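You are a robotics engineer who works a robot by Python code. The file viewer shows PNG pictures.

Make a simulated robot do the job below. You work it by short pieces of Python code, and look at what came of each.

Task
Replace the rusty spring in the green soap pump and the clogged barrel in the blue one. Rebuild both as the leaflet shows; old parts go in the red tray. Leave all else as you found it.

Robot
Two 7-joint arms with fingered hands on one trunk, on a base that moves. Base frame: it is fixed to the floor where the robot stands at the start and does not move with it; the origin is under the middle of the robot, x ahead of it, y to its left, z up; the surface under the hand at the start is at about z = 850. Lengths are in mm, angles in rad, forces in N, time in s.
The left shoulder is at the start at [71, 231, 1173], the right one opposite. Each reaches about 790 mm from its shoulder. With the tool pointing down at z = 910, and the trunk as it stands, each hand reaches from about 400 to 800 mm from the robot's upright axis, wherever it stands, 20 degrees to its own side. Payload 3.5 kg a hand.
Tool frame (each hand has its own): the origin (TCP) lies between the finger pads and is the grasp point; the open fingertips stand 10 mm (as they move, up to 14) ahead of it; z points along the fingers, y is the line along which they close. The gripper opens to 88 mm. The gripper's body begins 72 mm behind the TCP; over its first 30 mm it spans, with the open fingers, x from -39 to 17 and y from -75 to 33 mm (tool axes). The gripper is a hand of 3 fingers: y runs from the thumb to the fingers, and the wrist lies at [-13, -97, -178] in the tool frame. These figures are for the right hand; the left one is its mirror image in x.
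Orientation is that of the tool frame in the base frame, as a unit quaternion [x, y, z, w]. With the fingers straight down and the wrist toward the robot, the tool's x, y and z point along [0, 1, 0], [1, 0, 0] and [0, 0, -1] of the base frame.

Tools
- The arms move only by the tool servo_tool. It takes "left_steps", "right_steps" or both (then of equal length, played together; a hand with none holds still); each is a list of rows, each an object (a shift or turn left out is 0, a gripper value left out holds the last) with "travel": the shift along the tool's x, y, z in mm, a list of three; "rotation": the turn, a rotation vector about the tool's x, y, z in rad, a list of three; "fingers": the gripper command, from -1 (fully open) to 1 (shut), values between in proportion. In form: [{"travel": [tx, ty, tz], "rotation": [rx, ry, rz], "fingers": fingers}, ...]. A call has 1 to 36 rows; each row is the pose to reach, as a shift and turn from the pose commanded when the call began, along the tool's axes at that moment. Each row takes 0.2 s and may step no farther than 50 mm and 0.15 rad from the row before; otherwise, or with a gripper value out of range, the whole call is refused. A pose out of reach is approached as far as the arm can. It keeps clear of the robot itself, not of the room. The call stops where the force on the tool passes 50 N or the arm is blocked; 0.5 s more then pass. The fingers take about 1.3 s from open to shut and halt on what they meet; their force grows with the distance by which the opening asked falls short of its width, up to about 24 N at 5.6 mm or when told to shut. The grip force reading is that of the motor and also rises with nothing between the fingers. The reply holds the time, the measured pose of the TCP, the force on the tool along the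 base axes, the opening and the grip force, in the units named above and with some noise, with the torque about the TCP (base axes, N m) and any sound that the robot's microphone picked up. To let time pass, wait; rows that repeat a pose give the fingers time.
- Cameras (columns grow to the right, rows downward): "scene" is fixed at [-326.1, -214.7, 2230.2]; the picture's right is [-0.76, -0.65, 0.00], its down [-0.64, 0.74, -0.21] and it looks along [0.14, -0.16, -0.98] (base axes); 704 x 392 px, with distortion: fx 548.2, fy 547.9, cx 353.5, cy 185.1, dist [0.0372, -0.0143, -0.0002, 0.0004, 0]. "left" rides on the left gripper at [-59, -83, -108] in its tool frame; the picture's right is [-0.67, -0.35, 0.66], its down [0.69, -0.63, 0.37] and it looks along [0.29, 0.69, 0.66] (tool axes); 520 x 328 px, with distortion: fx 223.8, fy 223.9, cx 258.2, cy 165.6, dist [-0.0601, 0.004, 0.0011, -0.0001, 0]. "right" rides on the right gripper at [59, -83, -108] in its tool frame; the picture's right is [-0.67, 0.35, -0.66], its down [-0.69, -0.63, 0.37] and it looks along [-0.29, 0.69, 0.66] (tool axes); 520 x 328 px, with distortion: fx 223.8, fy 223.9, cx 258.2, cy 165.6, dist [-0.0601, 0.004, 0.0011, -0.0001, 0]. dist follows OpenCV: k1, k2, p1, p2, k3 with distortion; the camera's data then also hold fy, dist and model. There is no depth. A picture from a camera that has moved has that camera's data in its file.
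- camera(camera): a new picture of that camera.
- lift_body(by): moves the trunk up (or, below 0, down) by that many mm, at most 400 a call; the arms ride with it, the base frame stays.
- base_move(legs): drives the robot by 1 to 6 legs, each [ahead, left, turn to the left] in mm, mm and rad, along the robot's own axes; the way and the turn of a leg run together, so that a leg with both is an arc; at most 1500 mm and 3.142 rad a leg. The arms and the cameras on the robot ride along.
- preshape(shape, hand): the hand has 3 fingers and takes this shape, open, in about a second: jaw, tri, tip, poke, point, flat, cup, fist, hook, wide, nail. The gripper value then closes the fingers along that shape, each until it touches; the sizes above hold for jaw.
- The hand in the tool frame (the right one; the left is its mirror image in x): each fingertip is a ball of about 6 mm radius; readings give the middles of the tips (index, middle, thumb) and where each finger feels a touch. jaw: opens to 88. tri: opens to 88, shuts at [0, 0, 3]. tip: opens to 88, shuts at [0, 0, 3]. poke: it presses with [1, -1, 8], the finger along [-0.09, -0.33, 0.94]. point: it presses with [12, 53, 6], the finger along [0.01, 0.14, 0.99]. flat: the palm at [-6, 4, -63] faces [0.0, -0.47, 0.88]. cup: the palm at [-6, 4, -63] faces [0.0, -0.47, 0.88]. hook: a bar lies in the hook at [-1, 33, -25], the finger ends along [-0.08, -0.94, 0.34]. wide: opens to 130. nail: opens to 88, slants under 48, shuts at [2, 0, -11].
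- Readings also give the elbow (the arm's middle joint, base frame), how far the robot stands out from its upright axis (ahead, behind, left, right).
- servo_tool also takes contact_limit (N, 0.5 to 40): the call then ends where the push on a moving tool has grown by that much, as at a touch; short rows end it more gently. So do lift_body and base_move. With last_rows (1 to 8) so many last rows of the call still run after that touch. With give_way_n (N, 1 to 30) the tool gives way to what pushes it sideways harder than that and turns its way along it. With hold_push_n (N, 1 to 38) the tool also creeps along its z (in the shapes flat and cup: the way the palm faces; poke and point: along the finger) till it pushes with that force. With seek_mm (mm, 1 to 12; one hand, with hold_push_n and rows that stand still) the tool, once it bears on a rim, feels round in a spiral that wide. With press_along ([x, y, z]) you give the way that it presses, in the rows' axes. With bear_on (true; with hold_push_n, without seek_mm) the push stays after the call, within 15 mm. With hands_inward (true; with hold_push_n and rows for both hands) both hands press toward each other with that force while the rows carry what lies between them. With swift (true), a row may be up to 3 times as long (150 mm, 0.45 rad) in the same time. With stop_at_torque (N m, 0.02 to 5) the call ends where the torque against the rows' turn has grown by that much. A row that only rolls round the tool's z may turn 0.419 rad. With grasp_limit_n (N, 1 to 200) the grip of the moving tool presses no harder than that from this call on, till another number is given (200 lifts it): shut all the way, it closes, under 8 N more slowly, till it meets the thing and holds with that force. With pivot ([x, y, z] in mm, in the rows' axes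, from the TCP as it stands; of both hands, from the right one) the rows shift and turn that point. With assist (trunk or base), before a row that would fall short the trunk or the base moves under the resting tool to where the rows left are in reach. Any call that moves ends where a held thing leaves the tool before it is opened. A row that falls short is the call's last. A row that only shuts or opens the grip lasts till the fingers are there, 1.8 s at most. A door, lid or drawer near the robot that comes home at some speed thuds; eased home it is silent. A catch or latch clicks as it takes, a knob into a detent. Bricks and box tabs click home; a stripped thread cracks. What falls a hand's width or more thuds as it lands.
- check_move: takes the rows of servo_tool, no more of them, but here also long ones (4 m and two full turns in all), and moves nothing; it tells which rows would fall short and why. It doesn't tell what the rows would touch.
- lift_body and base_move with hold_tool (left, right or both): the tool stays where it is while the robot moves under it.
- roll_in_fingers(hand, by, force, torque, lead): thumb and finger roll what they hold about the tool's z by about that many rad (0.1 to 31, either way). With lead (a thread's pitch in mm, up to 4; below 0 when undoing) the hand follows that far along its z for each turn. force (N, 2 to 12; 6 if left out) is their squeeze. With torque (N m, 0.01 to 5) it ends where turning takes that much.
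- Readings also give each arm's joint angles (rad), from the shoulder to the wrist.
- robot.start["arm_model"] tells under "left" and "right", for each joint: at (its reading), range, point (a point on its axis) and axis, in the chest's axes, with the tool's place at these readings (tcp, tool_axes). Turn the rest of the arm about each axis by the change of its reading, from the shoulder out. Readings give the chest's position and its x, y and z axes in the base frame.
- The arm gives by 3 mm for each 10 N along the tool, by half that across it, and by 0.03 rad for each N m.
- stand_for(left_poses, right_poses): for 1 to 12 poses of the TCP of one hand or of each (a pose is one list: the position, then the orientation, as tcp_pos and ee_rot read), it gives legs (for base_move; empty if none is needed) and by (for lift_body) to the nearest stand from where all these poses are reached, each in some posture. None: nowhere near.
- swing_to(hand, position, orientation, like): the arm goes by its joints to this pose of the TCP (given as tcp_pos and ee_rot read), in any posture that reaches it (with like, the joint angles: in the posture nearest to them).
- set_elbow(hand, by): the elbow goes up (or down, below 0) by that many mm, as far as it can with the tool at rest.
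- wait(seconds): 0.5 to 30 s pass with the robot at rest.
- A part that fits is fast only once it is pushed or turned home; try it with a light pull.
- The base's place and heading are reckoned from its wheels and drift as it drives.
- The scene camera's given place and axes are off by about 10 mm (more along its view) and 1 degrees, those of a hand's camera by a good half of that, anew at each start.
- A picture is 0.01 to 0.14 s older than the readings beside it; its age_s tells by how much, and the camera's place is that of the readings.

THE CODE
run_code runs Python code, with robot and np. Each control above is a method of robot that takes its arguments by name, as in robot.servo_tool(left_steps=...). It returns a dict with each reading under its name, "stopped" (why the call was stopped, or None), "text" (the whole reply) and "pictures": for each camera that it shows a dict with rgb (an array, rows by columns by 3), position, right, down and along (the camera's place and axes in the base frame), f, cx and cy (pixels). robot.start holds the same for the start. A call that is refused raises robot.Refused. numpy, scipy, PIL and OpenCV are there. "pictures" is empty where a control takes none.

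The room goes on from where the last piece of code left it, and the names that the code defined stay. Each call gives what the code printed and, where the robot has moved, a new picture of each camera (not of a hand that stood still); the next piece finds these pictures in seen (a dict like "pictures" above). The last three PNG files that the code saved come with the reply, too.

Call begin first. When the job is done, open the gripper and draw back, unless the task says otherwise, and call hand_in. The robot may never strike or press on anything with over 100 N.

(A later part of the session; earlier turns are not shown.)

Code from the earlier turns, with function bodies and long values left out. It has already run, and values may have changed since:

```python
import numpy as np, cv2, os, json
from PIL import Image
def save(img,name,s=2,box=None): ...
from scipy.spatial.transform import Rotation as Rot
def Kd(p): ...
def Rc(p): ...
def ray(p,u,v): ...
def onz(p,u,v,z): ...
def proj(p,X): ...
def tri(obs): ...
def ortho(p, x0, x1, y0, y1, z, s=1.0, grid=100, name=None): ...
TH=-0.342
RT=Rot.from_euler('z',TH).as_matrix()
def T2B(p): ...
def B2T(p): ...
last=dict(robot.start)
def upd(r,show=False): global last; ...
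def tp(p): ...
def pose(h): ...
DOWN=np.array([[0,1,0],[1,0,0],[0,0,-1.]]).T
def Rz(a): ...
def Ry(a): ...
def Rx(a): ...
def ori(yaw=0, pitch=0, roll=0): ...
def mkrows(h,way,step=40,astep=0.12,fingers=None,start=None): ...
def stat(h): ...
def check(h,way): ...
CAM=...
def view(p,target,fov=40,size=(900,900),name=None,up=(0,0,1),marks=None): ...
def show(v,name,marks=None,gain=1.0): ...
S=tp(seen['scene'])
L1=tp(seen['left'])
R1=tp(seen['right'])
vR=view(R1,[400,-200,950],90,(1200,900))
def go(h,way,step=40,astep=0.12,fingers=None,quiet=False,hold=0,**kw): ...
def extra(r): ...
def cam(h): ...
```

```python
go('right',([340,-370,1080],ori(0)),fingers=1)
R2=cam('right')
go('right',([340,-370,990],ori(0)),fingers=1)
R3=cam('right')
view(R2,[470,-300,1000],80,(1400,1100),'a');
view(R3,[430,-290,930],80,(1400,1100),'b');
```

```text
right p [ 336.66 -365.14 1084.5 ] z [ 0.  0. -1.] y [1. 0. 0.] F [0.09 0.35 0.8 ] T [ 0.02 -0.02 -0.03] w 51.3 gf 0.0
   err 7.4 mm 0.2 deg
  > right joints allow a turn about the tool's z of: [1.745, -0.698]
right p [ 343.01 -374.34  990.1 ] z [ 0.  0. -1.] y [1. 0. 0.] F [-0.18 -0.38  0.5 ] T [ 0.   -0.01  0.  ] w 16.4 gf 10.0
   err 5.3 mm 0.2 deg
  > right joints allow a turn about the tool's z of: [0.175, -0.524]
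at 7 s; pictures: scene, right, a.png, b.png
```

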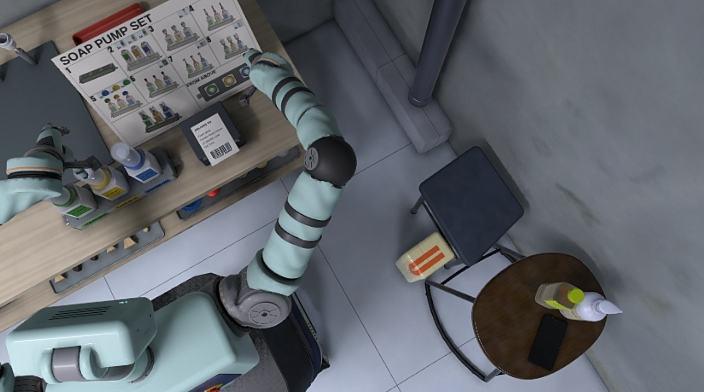

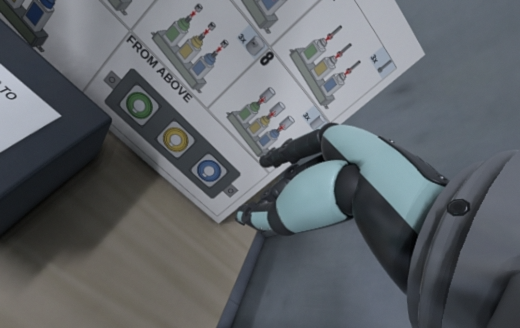

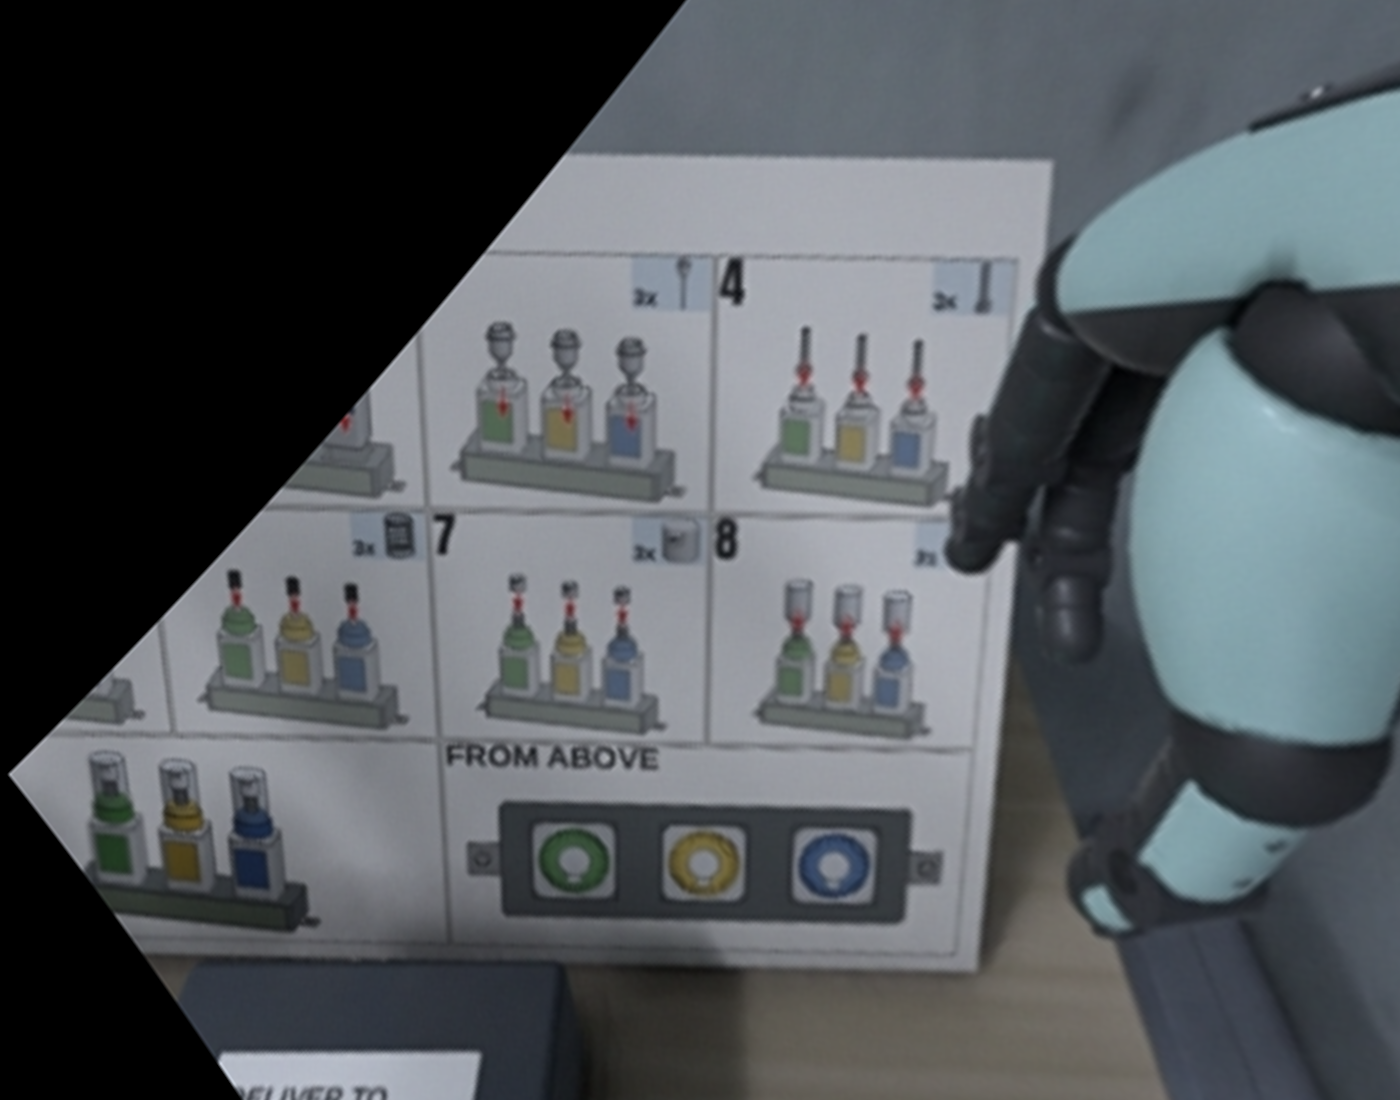

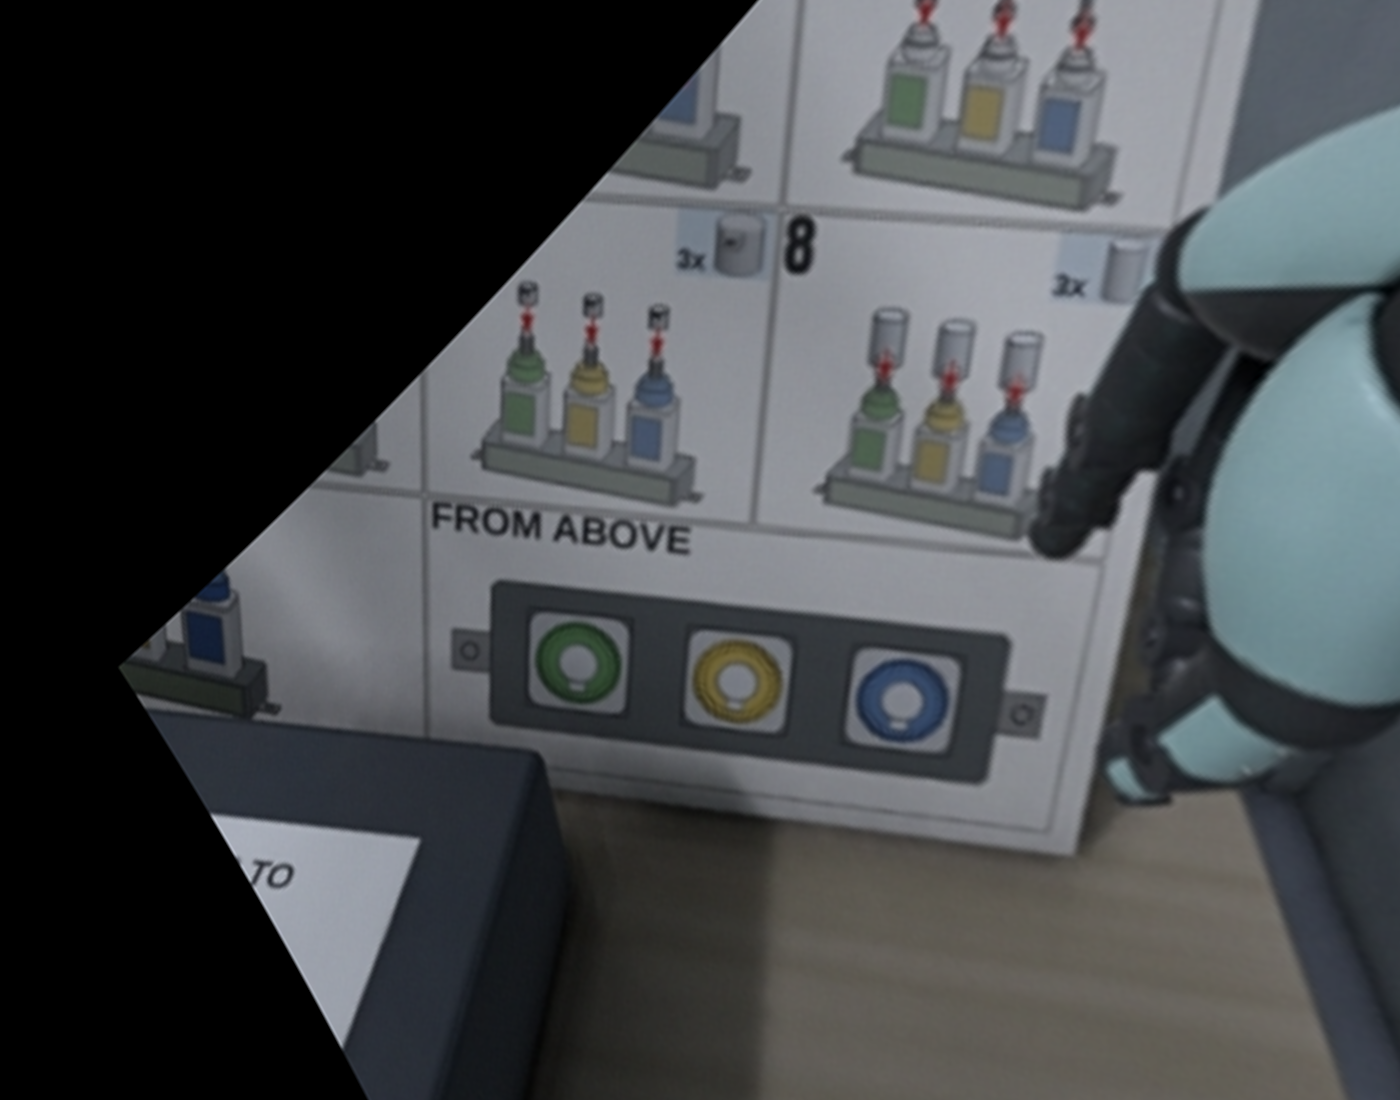

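```python
go('right',[([300,-350,1100],ori(0)),([230,-200,1130],ori(0))],fingers=-1,hold=2)
R4=cam('right')
check('left',[([480,300,1150],ori(0)),([520,330,1000],ori(0))])
go('left',[([430,330,1150],ori(0))],hold=2)
L2=cam('left')
view(L2,[480,200,850],90,(1300,1100),'a');
view(R4,[330,30,950],60,(1300,1100),'b');
```

```text
right p [ 225.53 -199.09 1125.9 ] z [ 0.  0. -1.] y [ 1.   -0.01  0.  ] F [ 0.38 -0.18  0.3 ] T [ 0.   -0.01  0.04] w 86.4 gf 0.1
   err 6.1 mm 0.4 deg
  > left_mean force: [0.22, -0.19, 0.13]
  > right_mean force: [0.07, 0.64, 0.3]
  > right joints allow a turn about the tool's z of: [1.222, -1.047]
every row is in reach
left fingertips at the last pose, as now bent (base frame): [[644.0, 118.0, 1001.0], [650.0, 131.0, 1000.0], [553.0, 156.0, 1002.0]]
left p [ 425.51  331.08 1152.8 ] z [-0.  0. -1.] y [ 1.  0. -0.] F [-0.19 -0.07  0.5 ] T [0.   0.   0.02] w 87.5 gf 0.0
   err 5.4 mm 0.2 deg
  > left_mean force: [0.23, 0.31, -0.13]
  > right_mean force: [-0.04, 0.15, -0.07]
  > left joints allow a turn about the tool's z of: [1.571, -1.745]
at 14 s; pictures: scene, right, left, a.png, b.png
```

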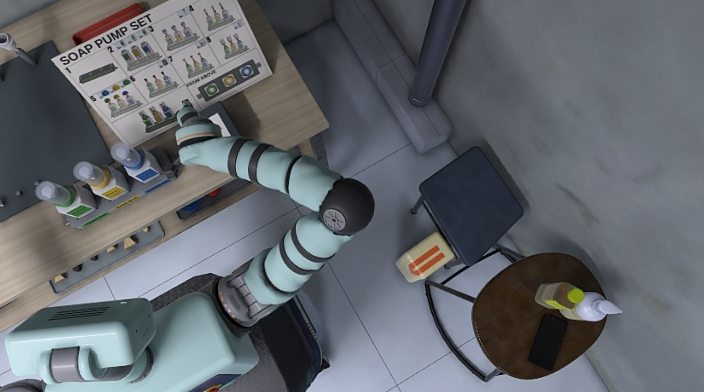

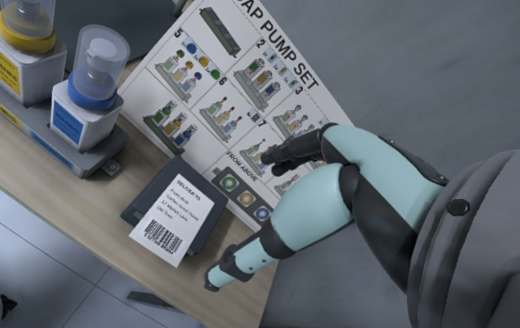

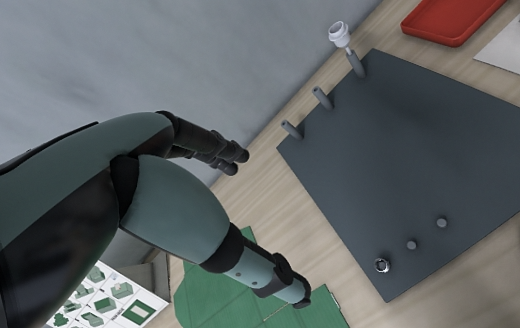

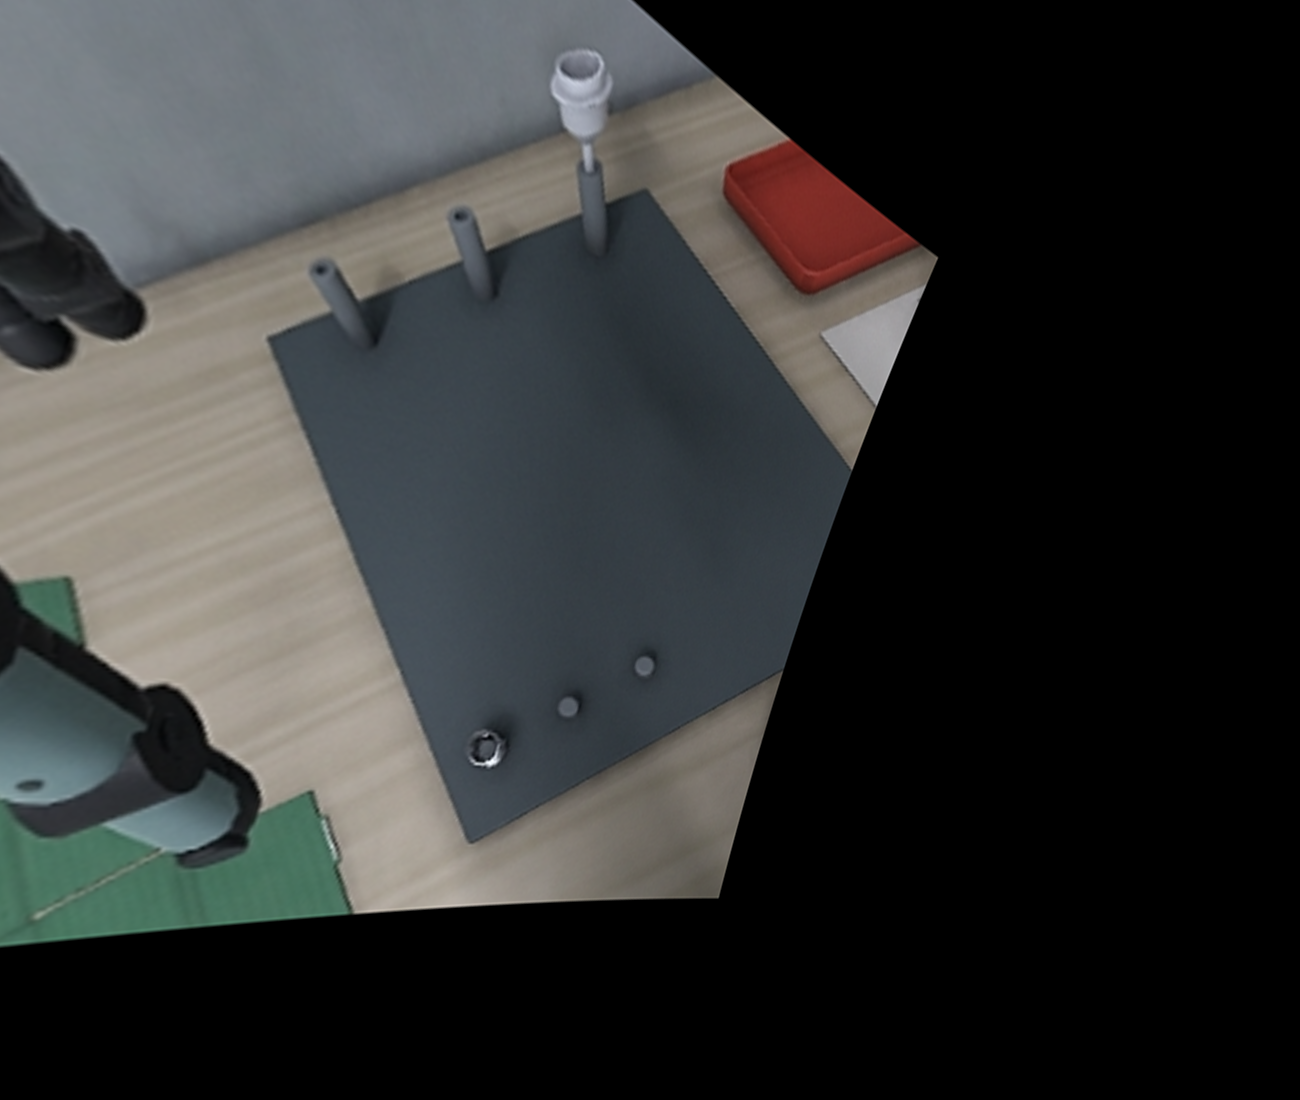

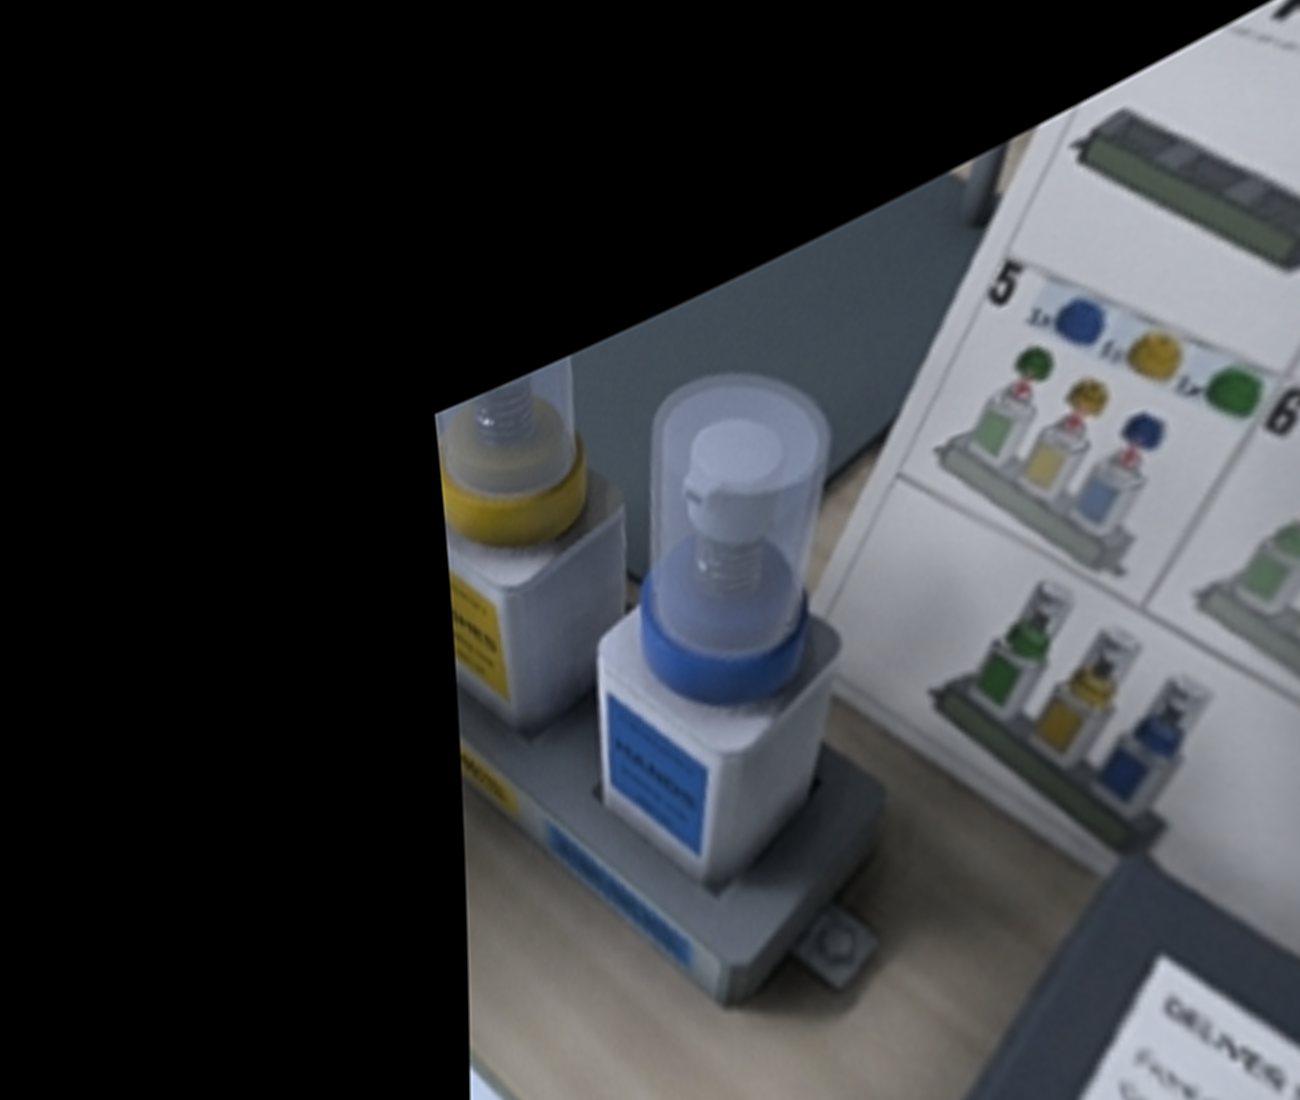

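```python
r=upd(robot.wait(seconds=1),True); stat('left'); stat('right')
```

```text
time: 15.0
left_tcp_pos: [512.1, 169.2, 1152.7]
left_ee_rot: [0.817, 0.577, 0.0, -0.002]
left_ft_force: [-0.1, -0.6, 0.3]
left_mean force: [-0.14, 0.37, 0.14]
left_ft_torque: [-0.01, 0.01, 0.01]
left_grip_width: 87.5
left_gripper_force: 0.0
left_shape: jaw
left_fingertips: [[-4.4, 48.6, 1.9], [8.1, 49.9, 3.4], [-0.5, -49.4, 1.9]]
left_joint angles: [1.817, 1.225, -1.237, 1.52, 1.894, -1.573, 1.206]
left_elbow: [266.7, 442.8, 1256.7]
right_tcp_pos: [148.9, -262.2, 1127.5]
right_ee_rot: [0.819, 0.573, -0.001, 0.001]
right_ft_force: [0.4, 0.7, 0.2]
right_mean force: [0.0, 0.04, -0.01]
right_ft_torque: [-0.04, 0.0, 0.01]
right_grip_width: 86.4
right_gripper_force: 0.0
right_shape: jaw
right_fingertips: [[5.1, 50.2, 2.1], [-8.4, 50.0, 3.4], [-0.2, -50.0, 1.0]]
right_joint angles: [0.265, 2.344, 0.188, 2.26, 2.098, -1.011, 1.227]
right_elbow: [-223.5, -316.3, 1358.8]
trunk travel left (down, up): [-225.0, 230.0]
robot x, y, heading: [-143.1, 135.3, -0.341]
stands out: [671.0, 265.0, 498.0, 528.0]
chest position: [-130.1, 130.1, 1147.4]
chest axes: [[0.9329, -0.331, -0.1421], [0.3344, 0.9424, 0.0001], [0.1339, -0.0476, 0.9899]]
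left p [ 425.7   331.14 1152.7 ] z [-0.  0. -1.] y [ 1.  0. -0.] F [ 0.11 -0.6   0.3 ] T [-0.01  0.01  0.01] w 87.5 gf 0.0
right p [ 228.21 -197.08 1127.5 ] z [ 0. -0. -1.] y [ 1.   -0.01  0.  ] F [0.14 0.79 0.2 ] T [-0.04 -0.01  0.01] w 86.4 gf 0.0
at 15 s; pictures: scene
```

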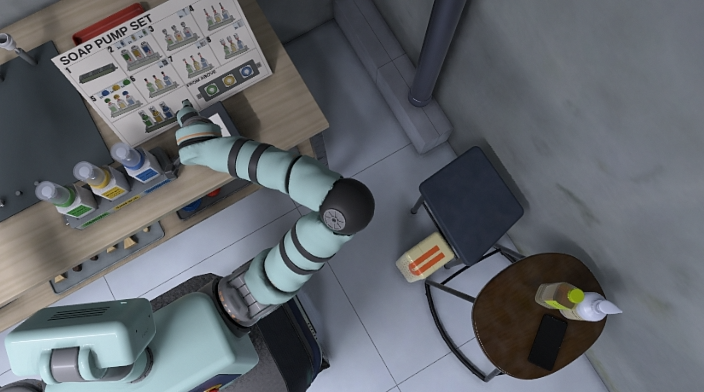

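```python
def extra(r):
    for l in r['text'].split('\n'):
        k=l.split(':')[0]
        if k.startswith(('left_','right_')) and not any(w in k for w in('touch','feel')): continue
        if k in('time','trunk travel left (down, up)','robot x, y, heading','stands out','chest position','chest axes') or 'joints allow' in k: continue
        if l.strip(): print('  >',l)
def reach(h,way):
    rows=mkrows(h,way,step=150,astep=0.5)
    t=robot.check_move(**{h+'_steps':rows})['text']
    ok=t.startswith('every row is in reach')
    if not ok: print(t)
    return ok
def snap(h):
    upd(robot.wait(seconds=0.5))
    r=robot.camera(camera=h); p=tp(r['pictures'][h]); p['h']=h
    p['tool']=pose(h); p['tips']=last[h+'_fingertips']
    return p
CALR=[]
for p,R in [([230,-200,1130],ori(0)),([250,-150,1130],ori(-35)),([250,-130,1150],ori(-35,25)),([230,-200,1130],ori(0,30)),([250,-250,1150],ori(30,15)),([320,-200,1130],ori(40,0)),([300,-100,1150],ori(10,0,20)),([200,-60,1130],ori(0,10,0)),([180,-100,1060],ori(10,20,0))]:
    if reach('right',[(p,R)]):
        go('right',(p,R),quiet=True); CALR.append(snap('right'))
def sheet(ps,name,cols=3):
    ims=[p['rgb'] if isinstance(p,dict) else p for p in ps]
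    while len(ims)%cols: ims.append(np.zeros_like(ims[0]))
    Image.fromarray(np.vstack([np.hstack(ims[i:i+cols]) for i in range(0,len(ims),cols)])).save(name+'.png')
sheet(CALR,'a')
```

```text
right hand would fall short: row 2 (row 2: joint 4 at its end (1 is at the shoulder); short by 31.0 mm and 0.262 rad; the last pose is in reach with the trunk moved by -100.0 mm; with assist the robot looks for a place from which the rows are in reach)
right fingertips at the last pose, as now bent (base frame): [[195.0, -276.0, 1154.0], [190.0, -289.0, 1153.0], [111.0, -251.0, 1105.0]]
right p [ 200.18  -56.01 1130.3 ] z [ 0.18 -0.   -0.98] y [ 0.98 -0.    0.18] F [-0.34 -0.54  0.  ] T [-0.01 -0.05  0.06] w 86.4 gf 0.1
   err 4.0 mm 0.4 deg
right hand would fall short: row 1 (row 1: joint 4 at its end (1 is at the shoulder); short by 58.0 mm and 0.175 rad; the last pose is in reach with the trunk moved by -150.0 mm; with assist the robot looks for a place from which the rows are in reach)
right fingertips at the last pose, as now bent (base frame): [[185.0, -159.0, 1076.0], [183.0, -173.0, 1075.0], [91.0, -148.0, 1042.0]]
at 29 s; pictures: scene, right, a.png
```

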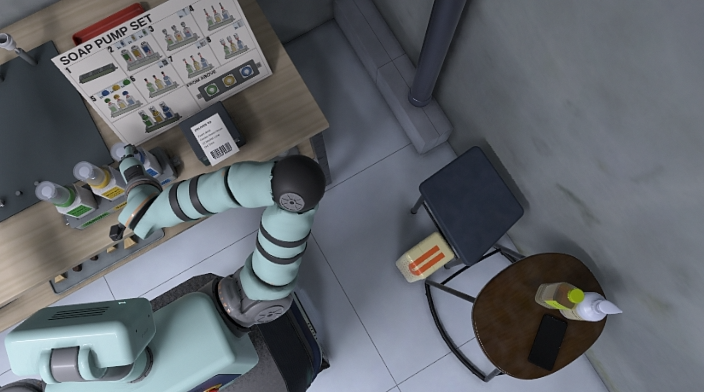

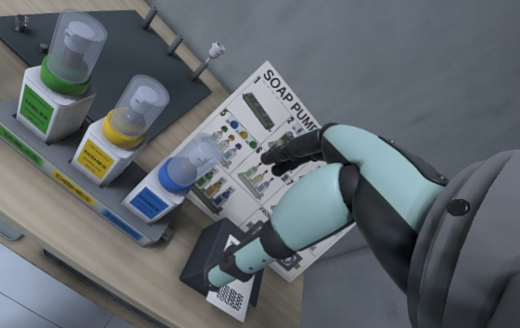

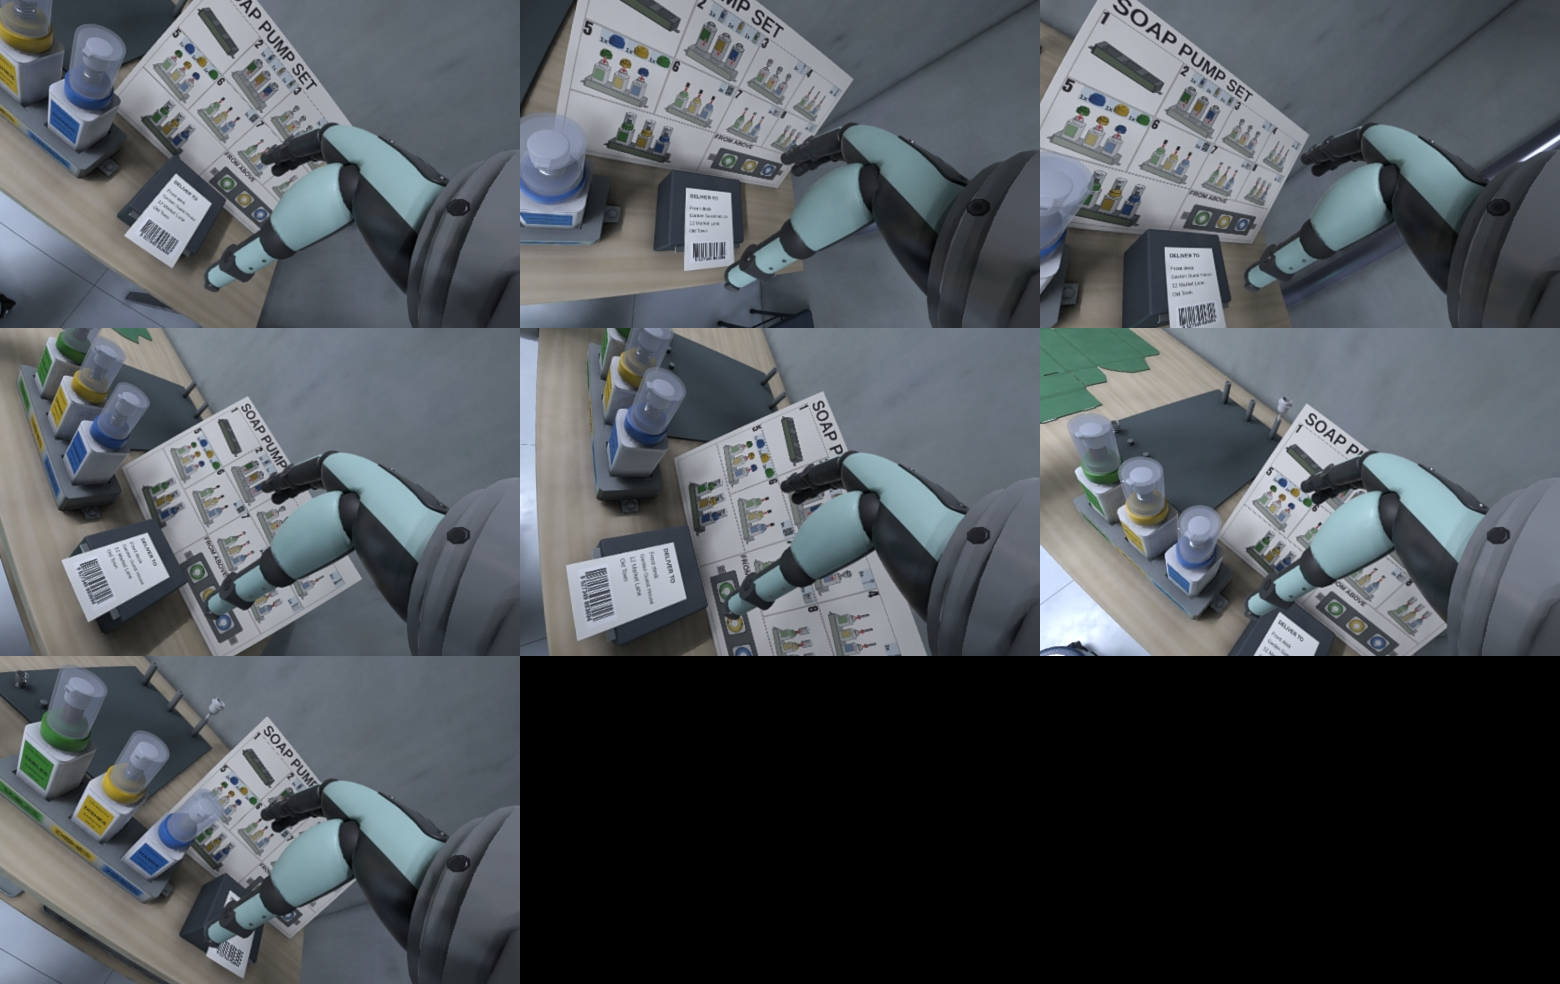

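```python
go('right',([230,-330,1150],ori(0)),quiet=True)
CALL=[]
for p,R in [([380,200,1160],ori(-20)),([400,200,1150],ori(-60)),([300,150,1150],ori(-30,15)),([280,50,1150],ori(0,10)),([300,0,1150],ori(30,0)),([330,0,1160],ori(0,0,-20)),([360,-30,1150],ori(-30,0,15)),([230,130,1130],ori(0,0)),([260,250,1130],ori(-30,10))]:
    if reach('left',[(p,R)]):
        go('left',(p,R),quiet=True); CALL.append(snap('left'))
sheet(CALL,'a')
```

```text
left p [ 379.61  198.51 1162.7 ] z [ 0.01 -0.01 -1.  ] y [ 0.94 -0.34  0.01] F [0.44 0.26 0.5 ] T [0.   0.02 0.05] w 87.5 gf 0.1
   err 3.1 mm 0.5 deg
left p [ 400.77  206.15 1146.7 ] z [-0.  0. -1.] y [ 0.5  -0.87 -0.  ] F [-0.4  -0.36  0.2 ] T [-0.02  0.03 -0.01] w 87.5 gf 0.2
   err 7.0 mm 0.2 deg
left p [ 358.68  -33.13 1151.1 ] z [ 0.12  0.23 -0.97] y [ 0.86 -0.5  -0.01] F [ 0.2  -0.57 -0.1 ] T [-0.    0.01  0.04] w 87.5 gf 0.1
   err 3.6 mm 0.5 deg
at 50 s; pictures: scene, right, left, a.png
```

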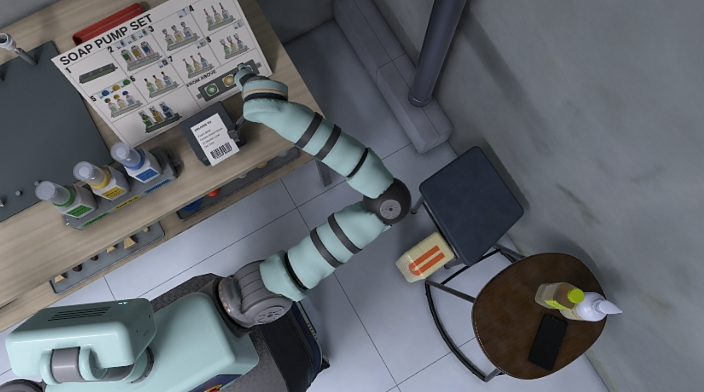

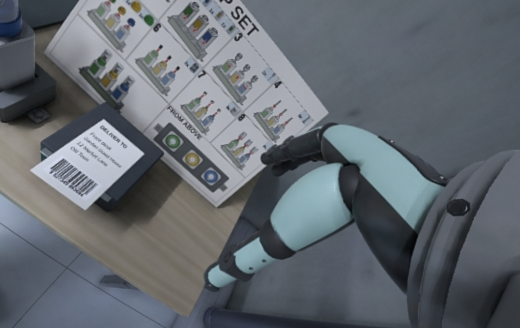

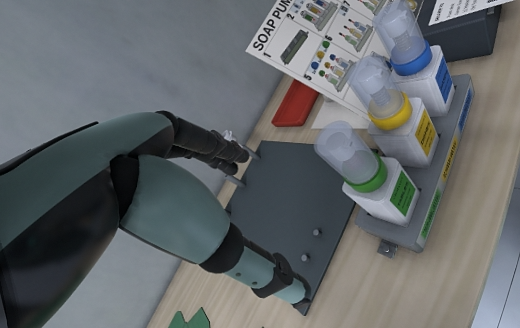

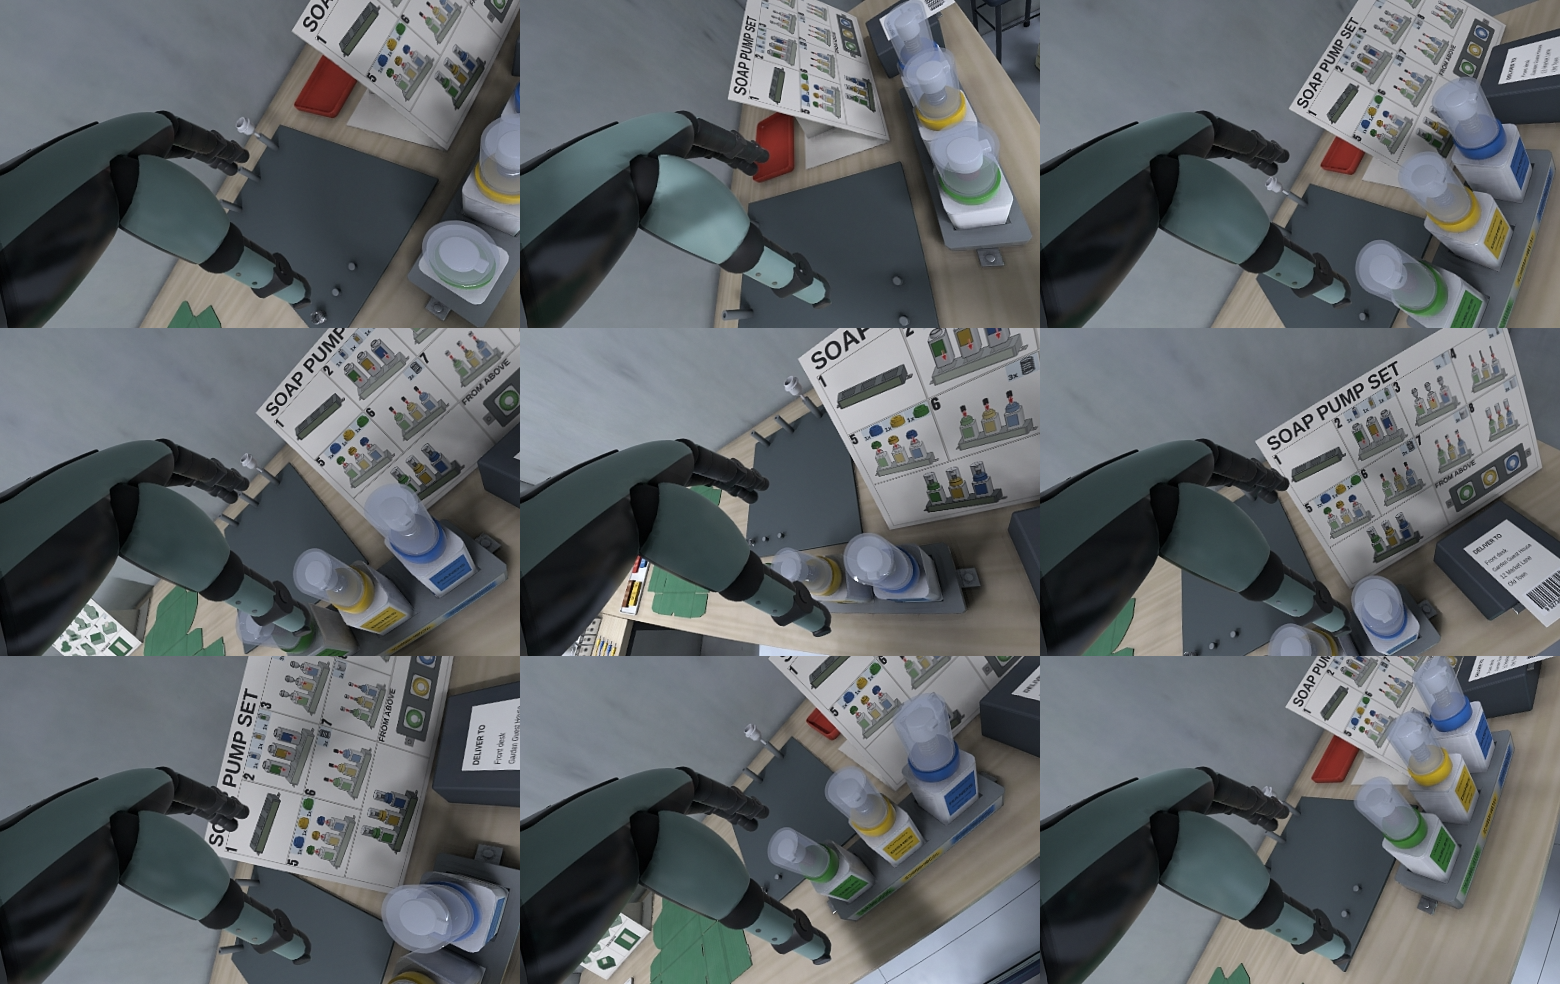

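```python
from scipy.optimize import least_squares
from scipy.sparse import lil_matrix
ALL=CALR+CALL
mR=np.full((328,520),255,np.uint8); cv2.fillPoly(mR,[np.array([[250,155],[320,115],[380,125],[450,160],[520,140],[520,328],[400,328],[345,230],[215,300],[195,275],[260,215],[290,180]])],0)
mL=mR[:,::-1].copy(); mL=cv2.erode(mL,np.ones((25,25),np.uint8)); mR=cv2.erode(mR,np.ones((11,11),np.uint8))
sift=cv2.SIFT_create(contrastThreshold=0.02)
def feats(p):
    g=cv2.resize(cv2.cvtColor(p['rgb'],cv2.COLOR_RGB2GRAY),None,fx=2,fy=2,interpolation=cv2.INTER_CUBIC)
    m=cv2.resize(mR if p['h']=='right' else mL,None,fx=2,fy=2)
    k,d=sift.detectAndCompute(g,m)
    uv=(np.array([x.pt for x in k])-0.25+0.5)/2-0.5
    K,D=Kd(p); n=cv2.undistortPointsIter(uv[:,None],K,D,None,None,(3,100,1e-9))[:,0]
    n=np.c_[n,np.ones(len(n))]; n/=np.linalg.norm(n,axis=1)[:,None]
    return uv,n,d
F=[feats(p) for p in ALL]
bf=cv2.BFMatcher(); M=[]
for i in range(len(ALL)):
    for j in range(i+1,len(ALL)):
        for a,b in bf.knnMatch(F[i][2],F[j][2],k=2):
            if a.distance<0.7*b.distance: M.append((i,a.queryIdx,j,a.trainIdx))
M=np.array(M); print(len(M))
NI=np.array([F[i][1][a] for i,a,j,b in M]); NJ=np.array([F[j][1][b] for i,a,j,b in M])
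def orth(R):
    u,s,vt=np.linalg.svd(R); return u@vt
O0=np.array([p['position'] for p in ALL]); R0s=np.array([orth(Rc(p)) for p in ALL]); HH=np.array([0 if p['h']=='right' else 1 for p in ALL])
def cams(x):
    x=x.reshape(2,6); dR=Rot.from_rotvec(x[:,3:]/100).as_matrix()
    return O0+np.einsum('nij,nj->ni',R0s,x[HH,:3]), R0s@dR[HH]
def epi(x,sel):
    O,R=cams(x); i=M[sel,0]; j=M[sel,2]
    a=np.einsum('nij,nj->ni',R[i],NI[sel]); b=np.einsum('nij,nj->ni',R[j],NJ[sel]); t=O[j]-O[i]
    e=np.einsum('ni,ni->n',np.cross(a,b),t); den=np.sqrt(np.sum(np.cross(t,a)**2,1)+np.sum(np.cross(t,b)**2,1))
    return e/den*224
x=np.zeros(12); sel=np.arange(len(M))
for thr in(8,3,1.5,1):
    e=epi(x,np.arange(len(M))); sel=np.where(abs(e)<thr)[0]
    s=least_squares(lambda x:np.r_[epi(x,sel),x*0.05],x,loss='soft_l1',f_scale=0.3); x=s.x
    print(thr,len(sel),np.std(epi(x,sel)),np.median(abs(epi(x,sel))),x)
print(np.sqrt(np.diag(np.linalg.inv(s.jac.T@s.jac)))*0.3)
```

```text
19402
8 14373 1.845292585452589 0.34821702950129796 [ 2.53  1.44 -8.23 -0.12  0.39 -0.03  3.63  0.79  9.68 -0.2   0.11 -0.17]
3 13107 0.6500185946466278 0.3060310491960833 [ 2.38  0.7  -8.28 -0.32  0.44 -0.09  4.06  0.83  9.89 -0.18  0.03 -0.17]
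1.5 12510 0.44607740496718395 0.28938812595138963 [ 2.2   0.28 -8.39 -0.42  0.49 -0.11  4.14  0.84  9.8  -0.17  0.   -0.17]
1 12127 0.39768977127586685 0.277476846886348 [ 2.2   0.17 -8.43 -0.45  0.5  -0.12  4.21  0.79  9.74 -0.18 -0.01 -0.17]
[0.11 0.1  0.06 0.02 0.03 0.01 0.1  0.1  0.09 0.03 0.02 0.01]
at 50 s; pictures: none, as the robot has not moved
```

```python
XC={'right':x[:6].copy(),'left':x[6:].copy()}
def fix(p,h=None):
    if p.get('fixed'): return p
    h=h or p['h']; q=dict(p); R=orth(Rc(p)); c=XC[h]
    q['position']=np.array(p['position'])+R@c[:3]; R=R@Rot.from_rotvec(c[3:]/100).as_matrix()
    q['right'],q['down'],q['along']=R.T; q['fixed']=True; q['h']=h; q['raw']=p
    return q
def tipsW(p):
    t,R=p['tool']; return t+np.array(p['tips'])@R.T
# per picture residual test
def cams2(x):
    O,R=cams(x[:12]); y=x[12:].reshape(-1,6)
    return O+y[:,:3],Rot.from_rotvec(y[:,3:]/100).as_matrix()@R
def epi2(x,sel):
    O,R=cams2(x); i=M[sel,0]; j=M[sel,2]
    a=np.einsum('nij,nj->ni',R[i],NI[sel]); b=np.einsum('nij,nj->ni',R[j],NJ[sel]); t=O[j]-O[i]
    e=np.einsum('ni,ni->n',np.cross(a,b),t); den=np.sqrt(np.sum(np.cross(t,a)**2,1)+np.sum(np.cross(t,b)**2,1))
    return e/den*224
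w=np.tile([1,1,1,5,5,5],len(ALL))*0.8
s2=least_squares(lambda z:np.r_[epi2(z,sel),z[:12]*0.05,z[12:]*w],np.r_[x,np.zeros(6*len(ALL))],loss='soft_l1',f_scale=0.5,max_nfev=30)
print(np.median(abs(epi2(s2.x,sel))),s2.x[:12]); print(s2.x[12:].reshape(-1,6))
ims=[]
for p in(fix(CALR[0]),fix(CALL[7])):
    v=view(p,p['tool'][0],60,(700,700)); im=v['rgb'].copy()
    for X,(u,w_) in zip(tipsW(p),proj(v,tipsW(p))):
        cv2.circle(im,(int(u),int(w_)),int(6*v['f']/np.linalg.norm(X-v['position'])),(255,0,255),1)
    ims.append(im)
sheet(ims,'a',2)
```

```text
0.09480715961348304 [ 1.5   0.39 -8.24 -0.36  0.6  -0.22  3.58  1.57  9.96 -0.04  0.02 -0.11]
[[ 0.46  0.22 -0.59  0.01 -0.15 -0.01]
 [-0.28  0.44  0.15 -0.18  0.01  0.1 ]
 [ 0.51 -0.51  0.23  0.02 -0.04 -0.08]
 [-0.53  0.39  0.33 -0.02  0.1   0.07]
 [ 0.44 -0.15  0.27 -0.07  0.04 -0.01]
 [-0.08 -0.15  0.09  0.12  0.04  0.03]
 [-0.69 -0.37 -0.66 -0.02 -0.02 -0.07]
 [ 0.37 -0.44 -0.01 -0.03 -0.11  0.05]
 [ 0.12 -0.03  0.24 -0.05 -0.   -0.04]
 [ 0.18  0.09 -0.3   0.1   0.21 -0.03]
 [ 0.21  0.3  -1.76  0.09 -0.07  0.09]
 [-0.14  0.09 -0.29 -0.07  0.12 -0.07]
 [-0.2  -0.04  0.25  0.01 -0.2   0.03]
 [-0.77 -0.19 -0.44 -0.06  0.02  0.01]
 [ 0.16 -0.19  0.49 -0.05 -0.09  0.11]
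 [-0.07  0.59  1.1   0.18  0.19 -0.05]]
at 50 s; pictures: a.png
```

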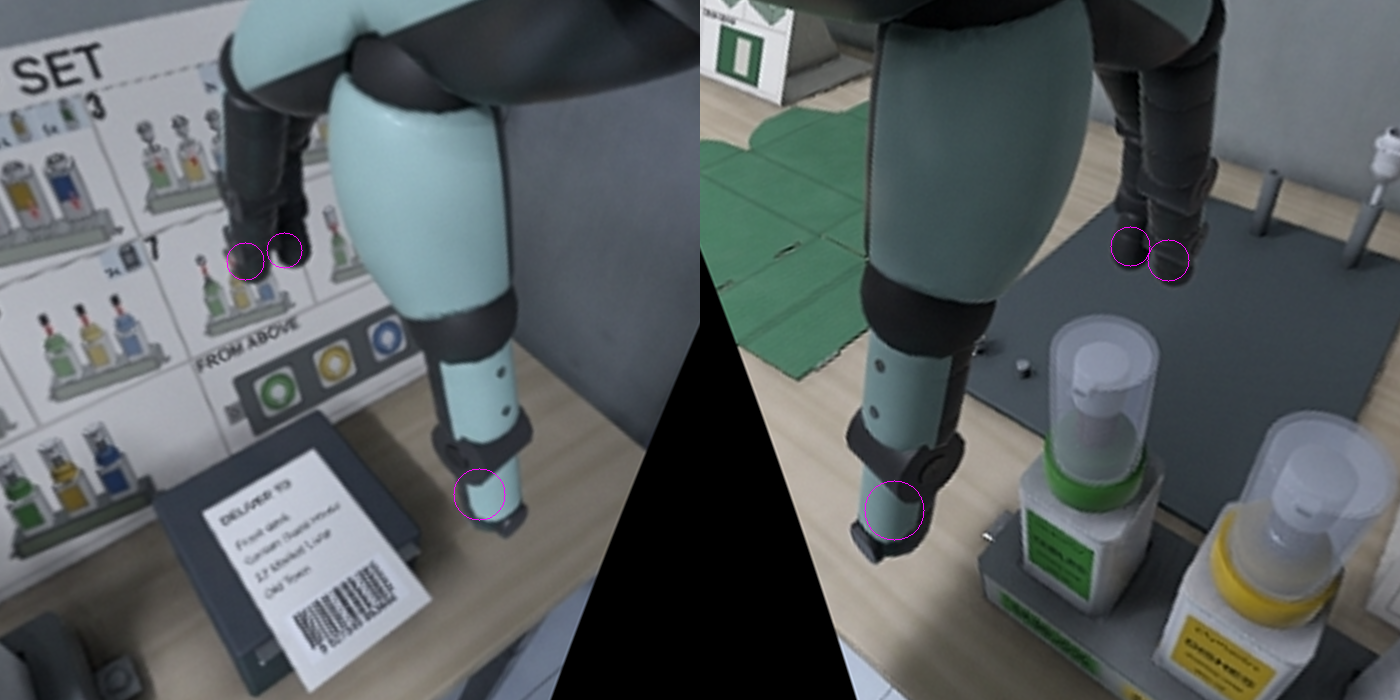

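```python
XC={'right':s2.x[:6].copy(),'left':s2.x[6:12].copy()}
_snap=snap
def snap(h): return fix(_snap(h))
Oa,Ra=cams2(s2.x); BA=[]
for p,o,R in zip(ALL,Oa,Ra):
    q=dict(p); q['position']=o; q['right'],q['down'],q['along']=R.T; q['fixed']=True; BA.append(q)
def crop(p,X,span=120,n=500,up=(0,0,1)):
    d=np.linalg.norm(np.array(X)-p['position'])
    return view(p,X,np.degrees(2*np.arctan(span/2/d)),(n,n),up=up)
VB=[crop(BA[i],[325,-15,1000],150) for i in(0,3,5,9,10,14)]
sheet(VB,'a')
VG=[crop(BA[i],[325,175,1000],150) for i in(5,6,7,8,14,15)]
sheet(VG,'b')
```

```text
at 50 s; pictures: a.png, b.png
```

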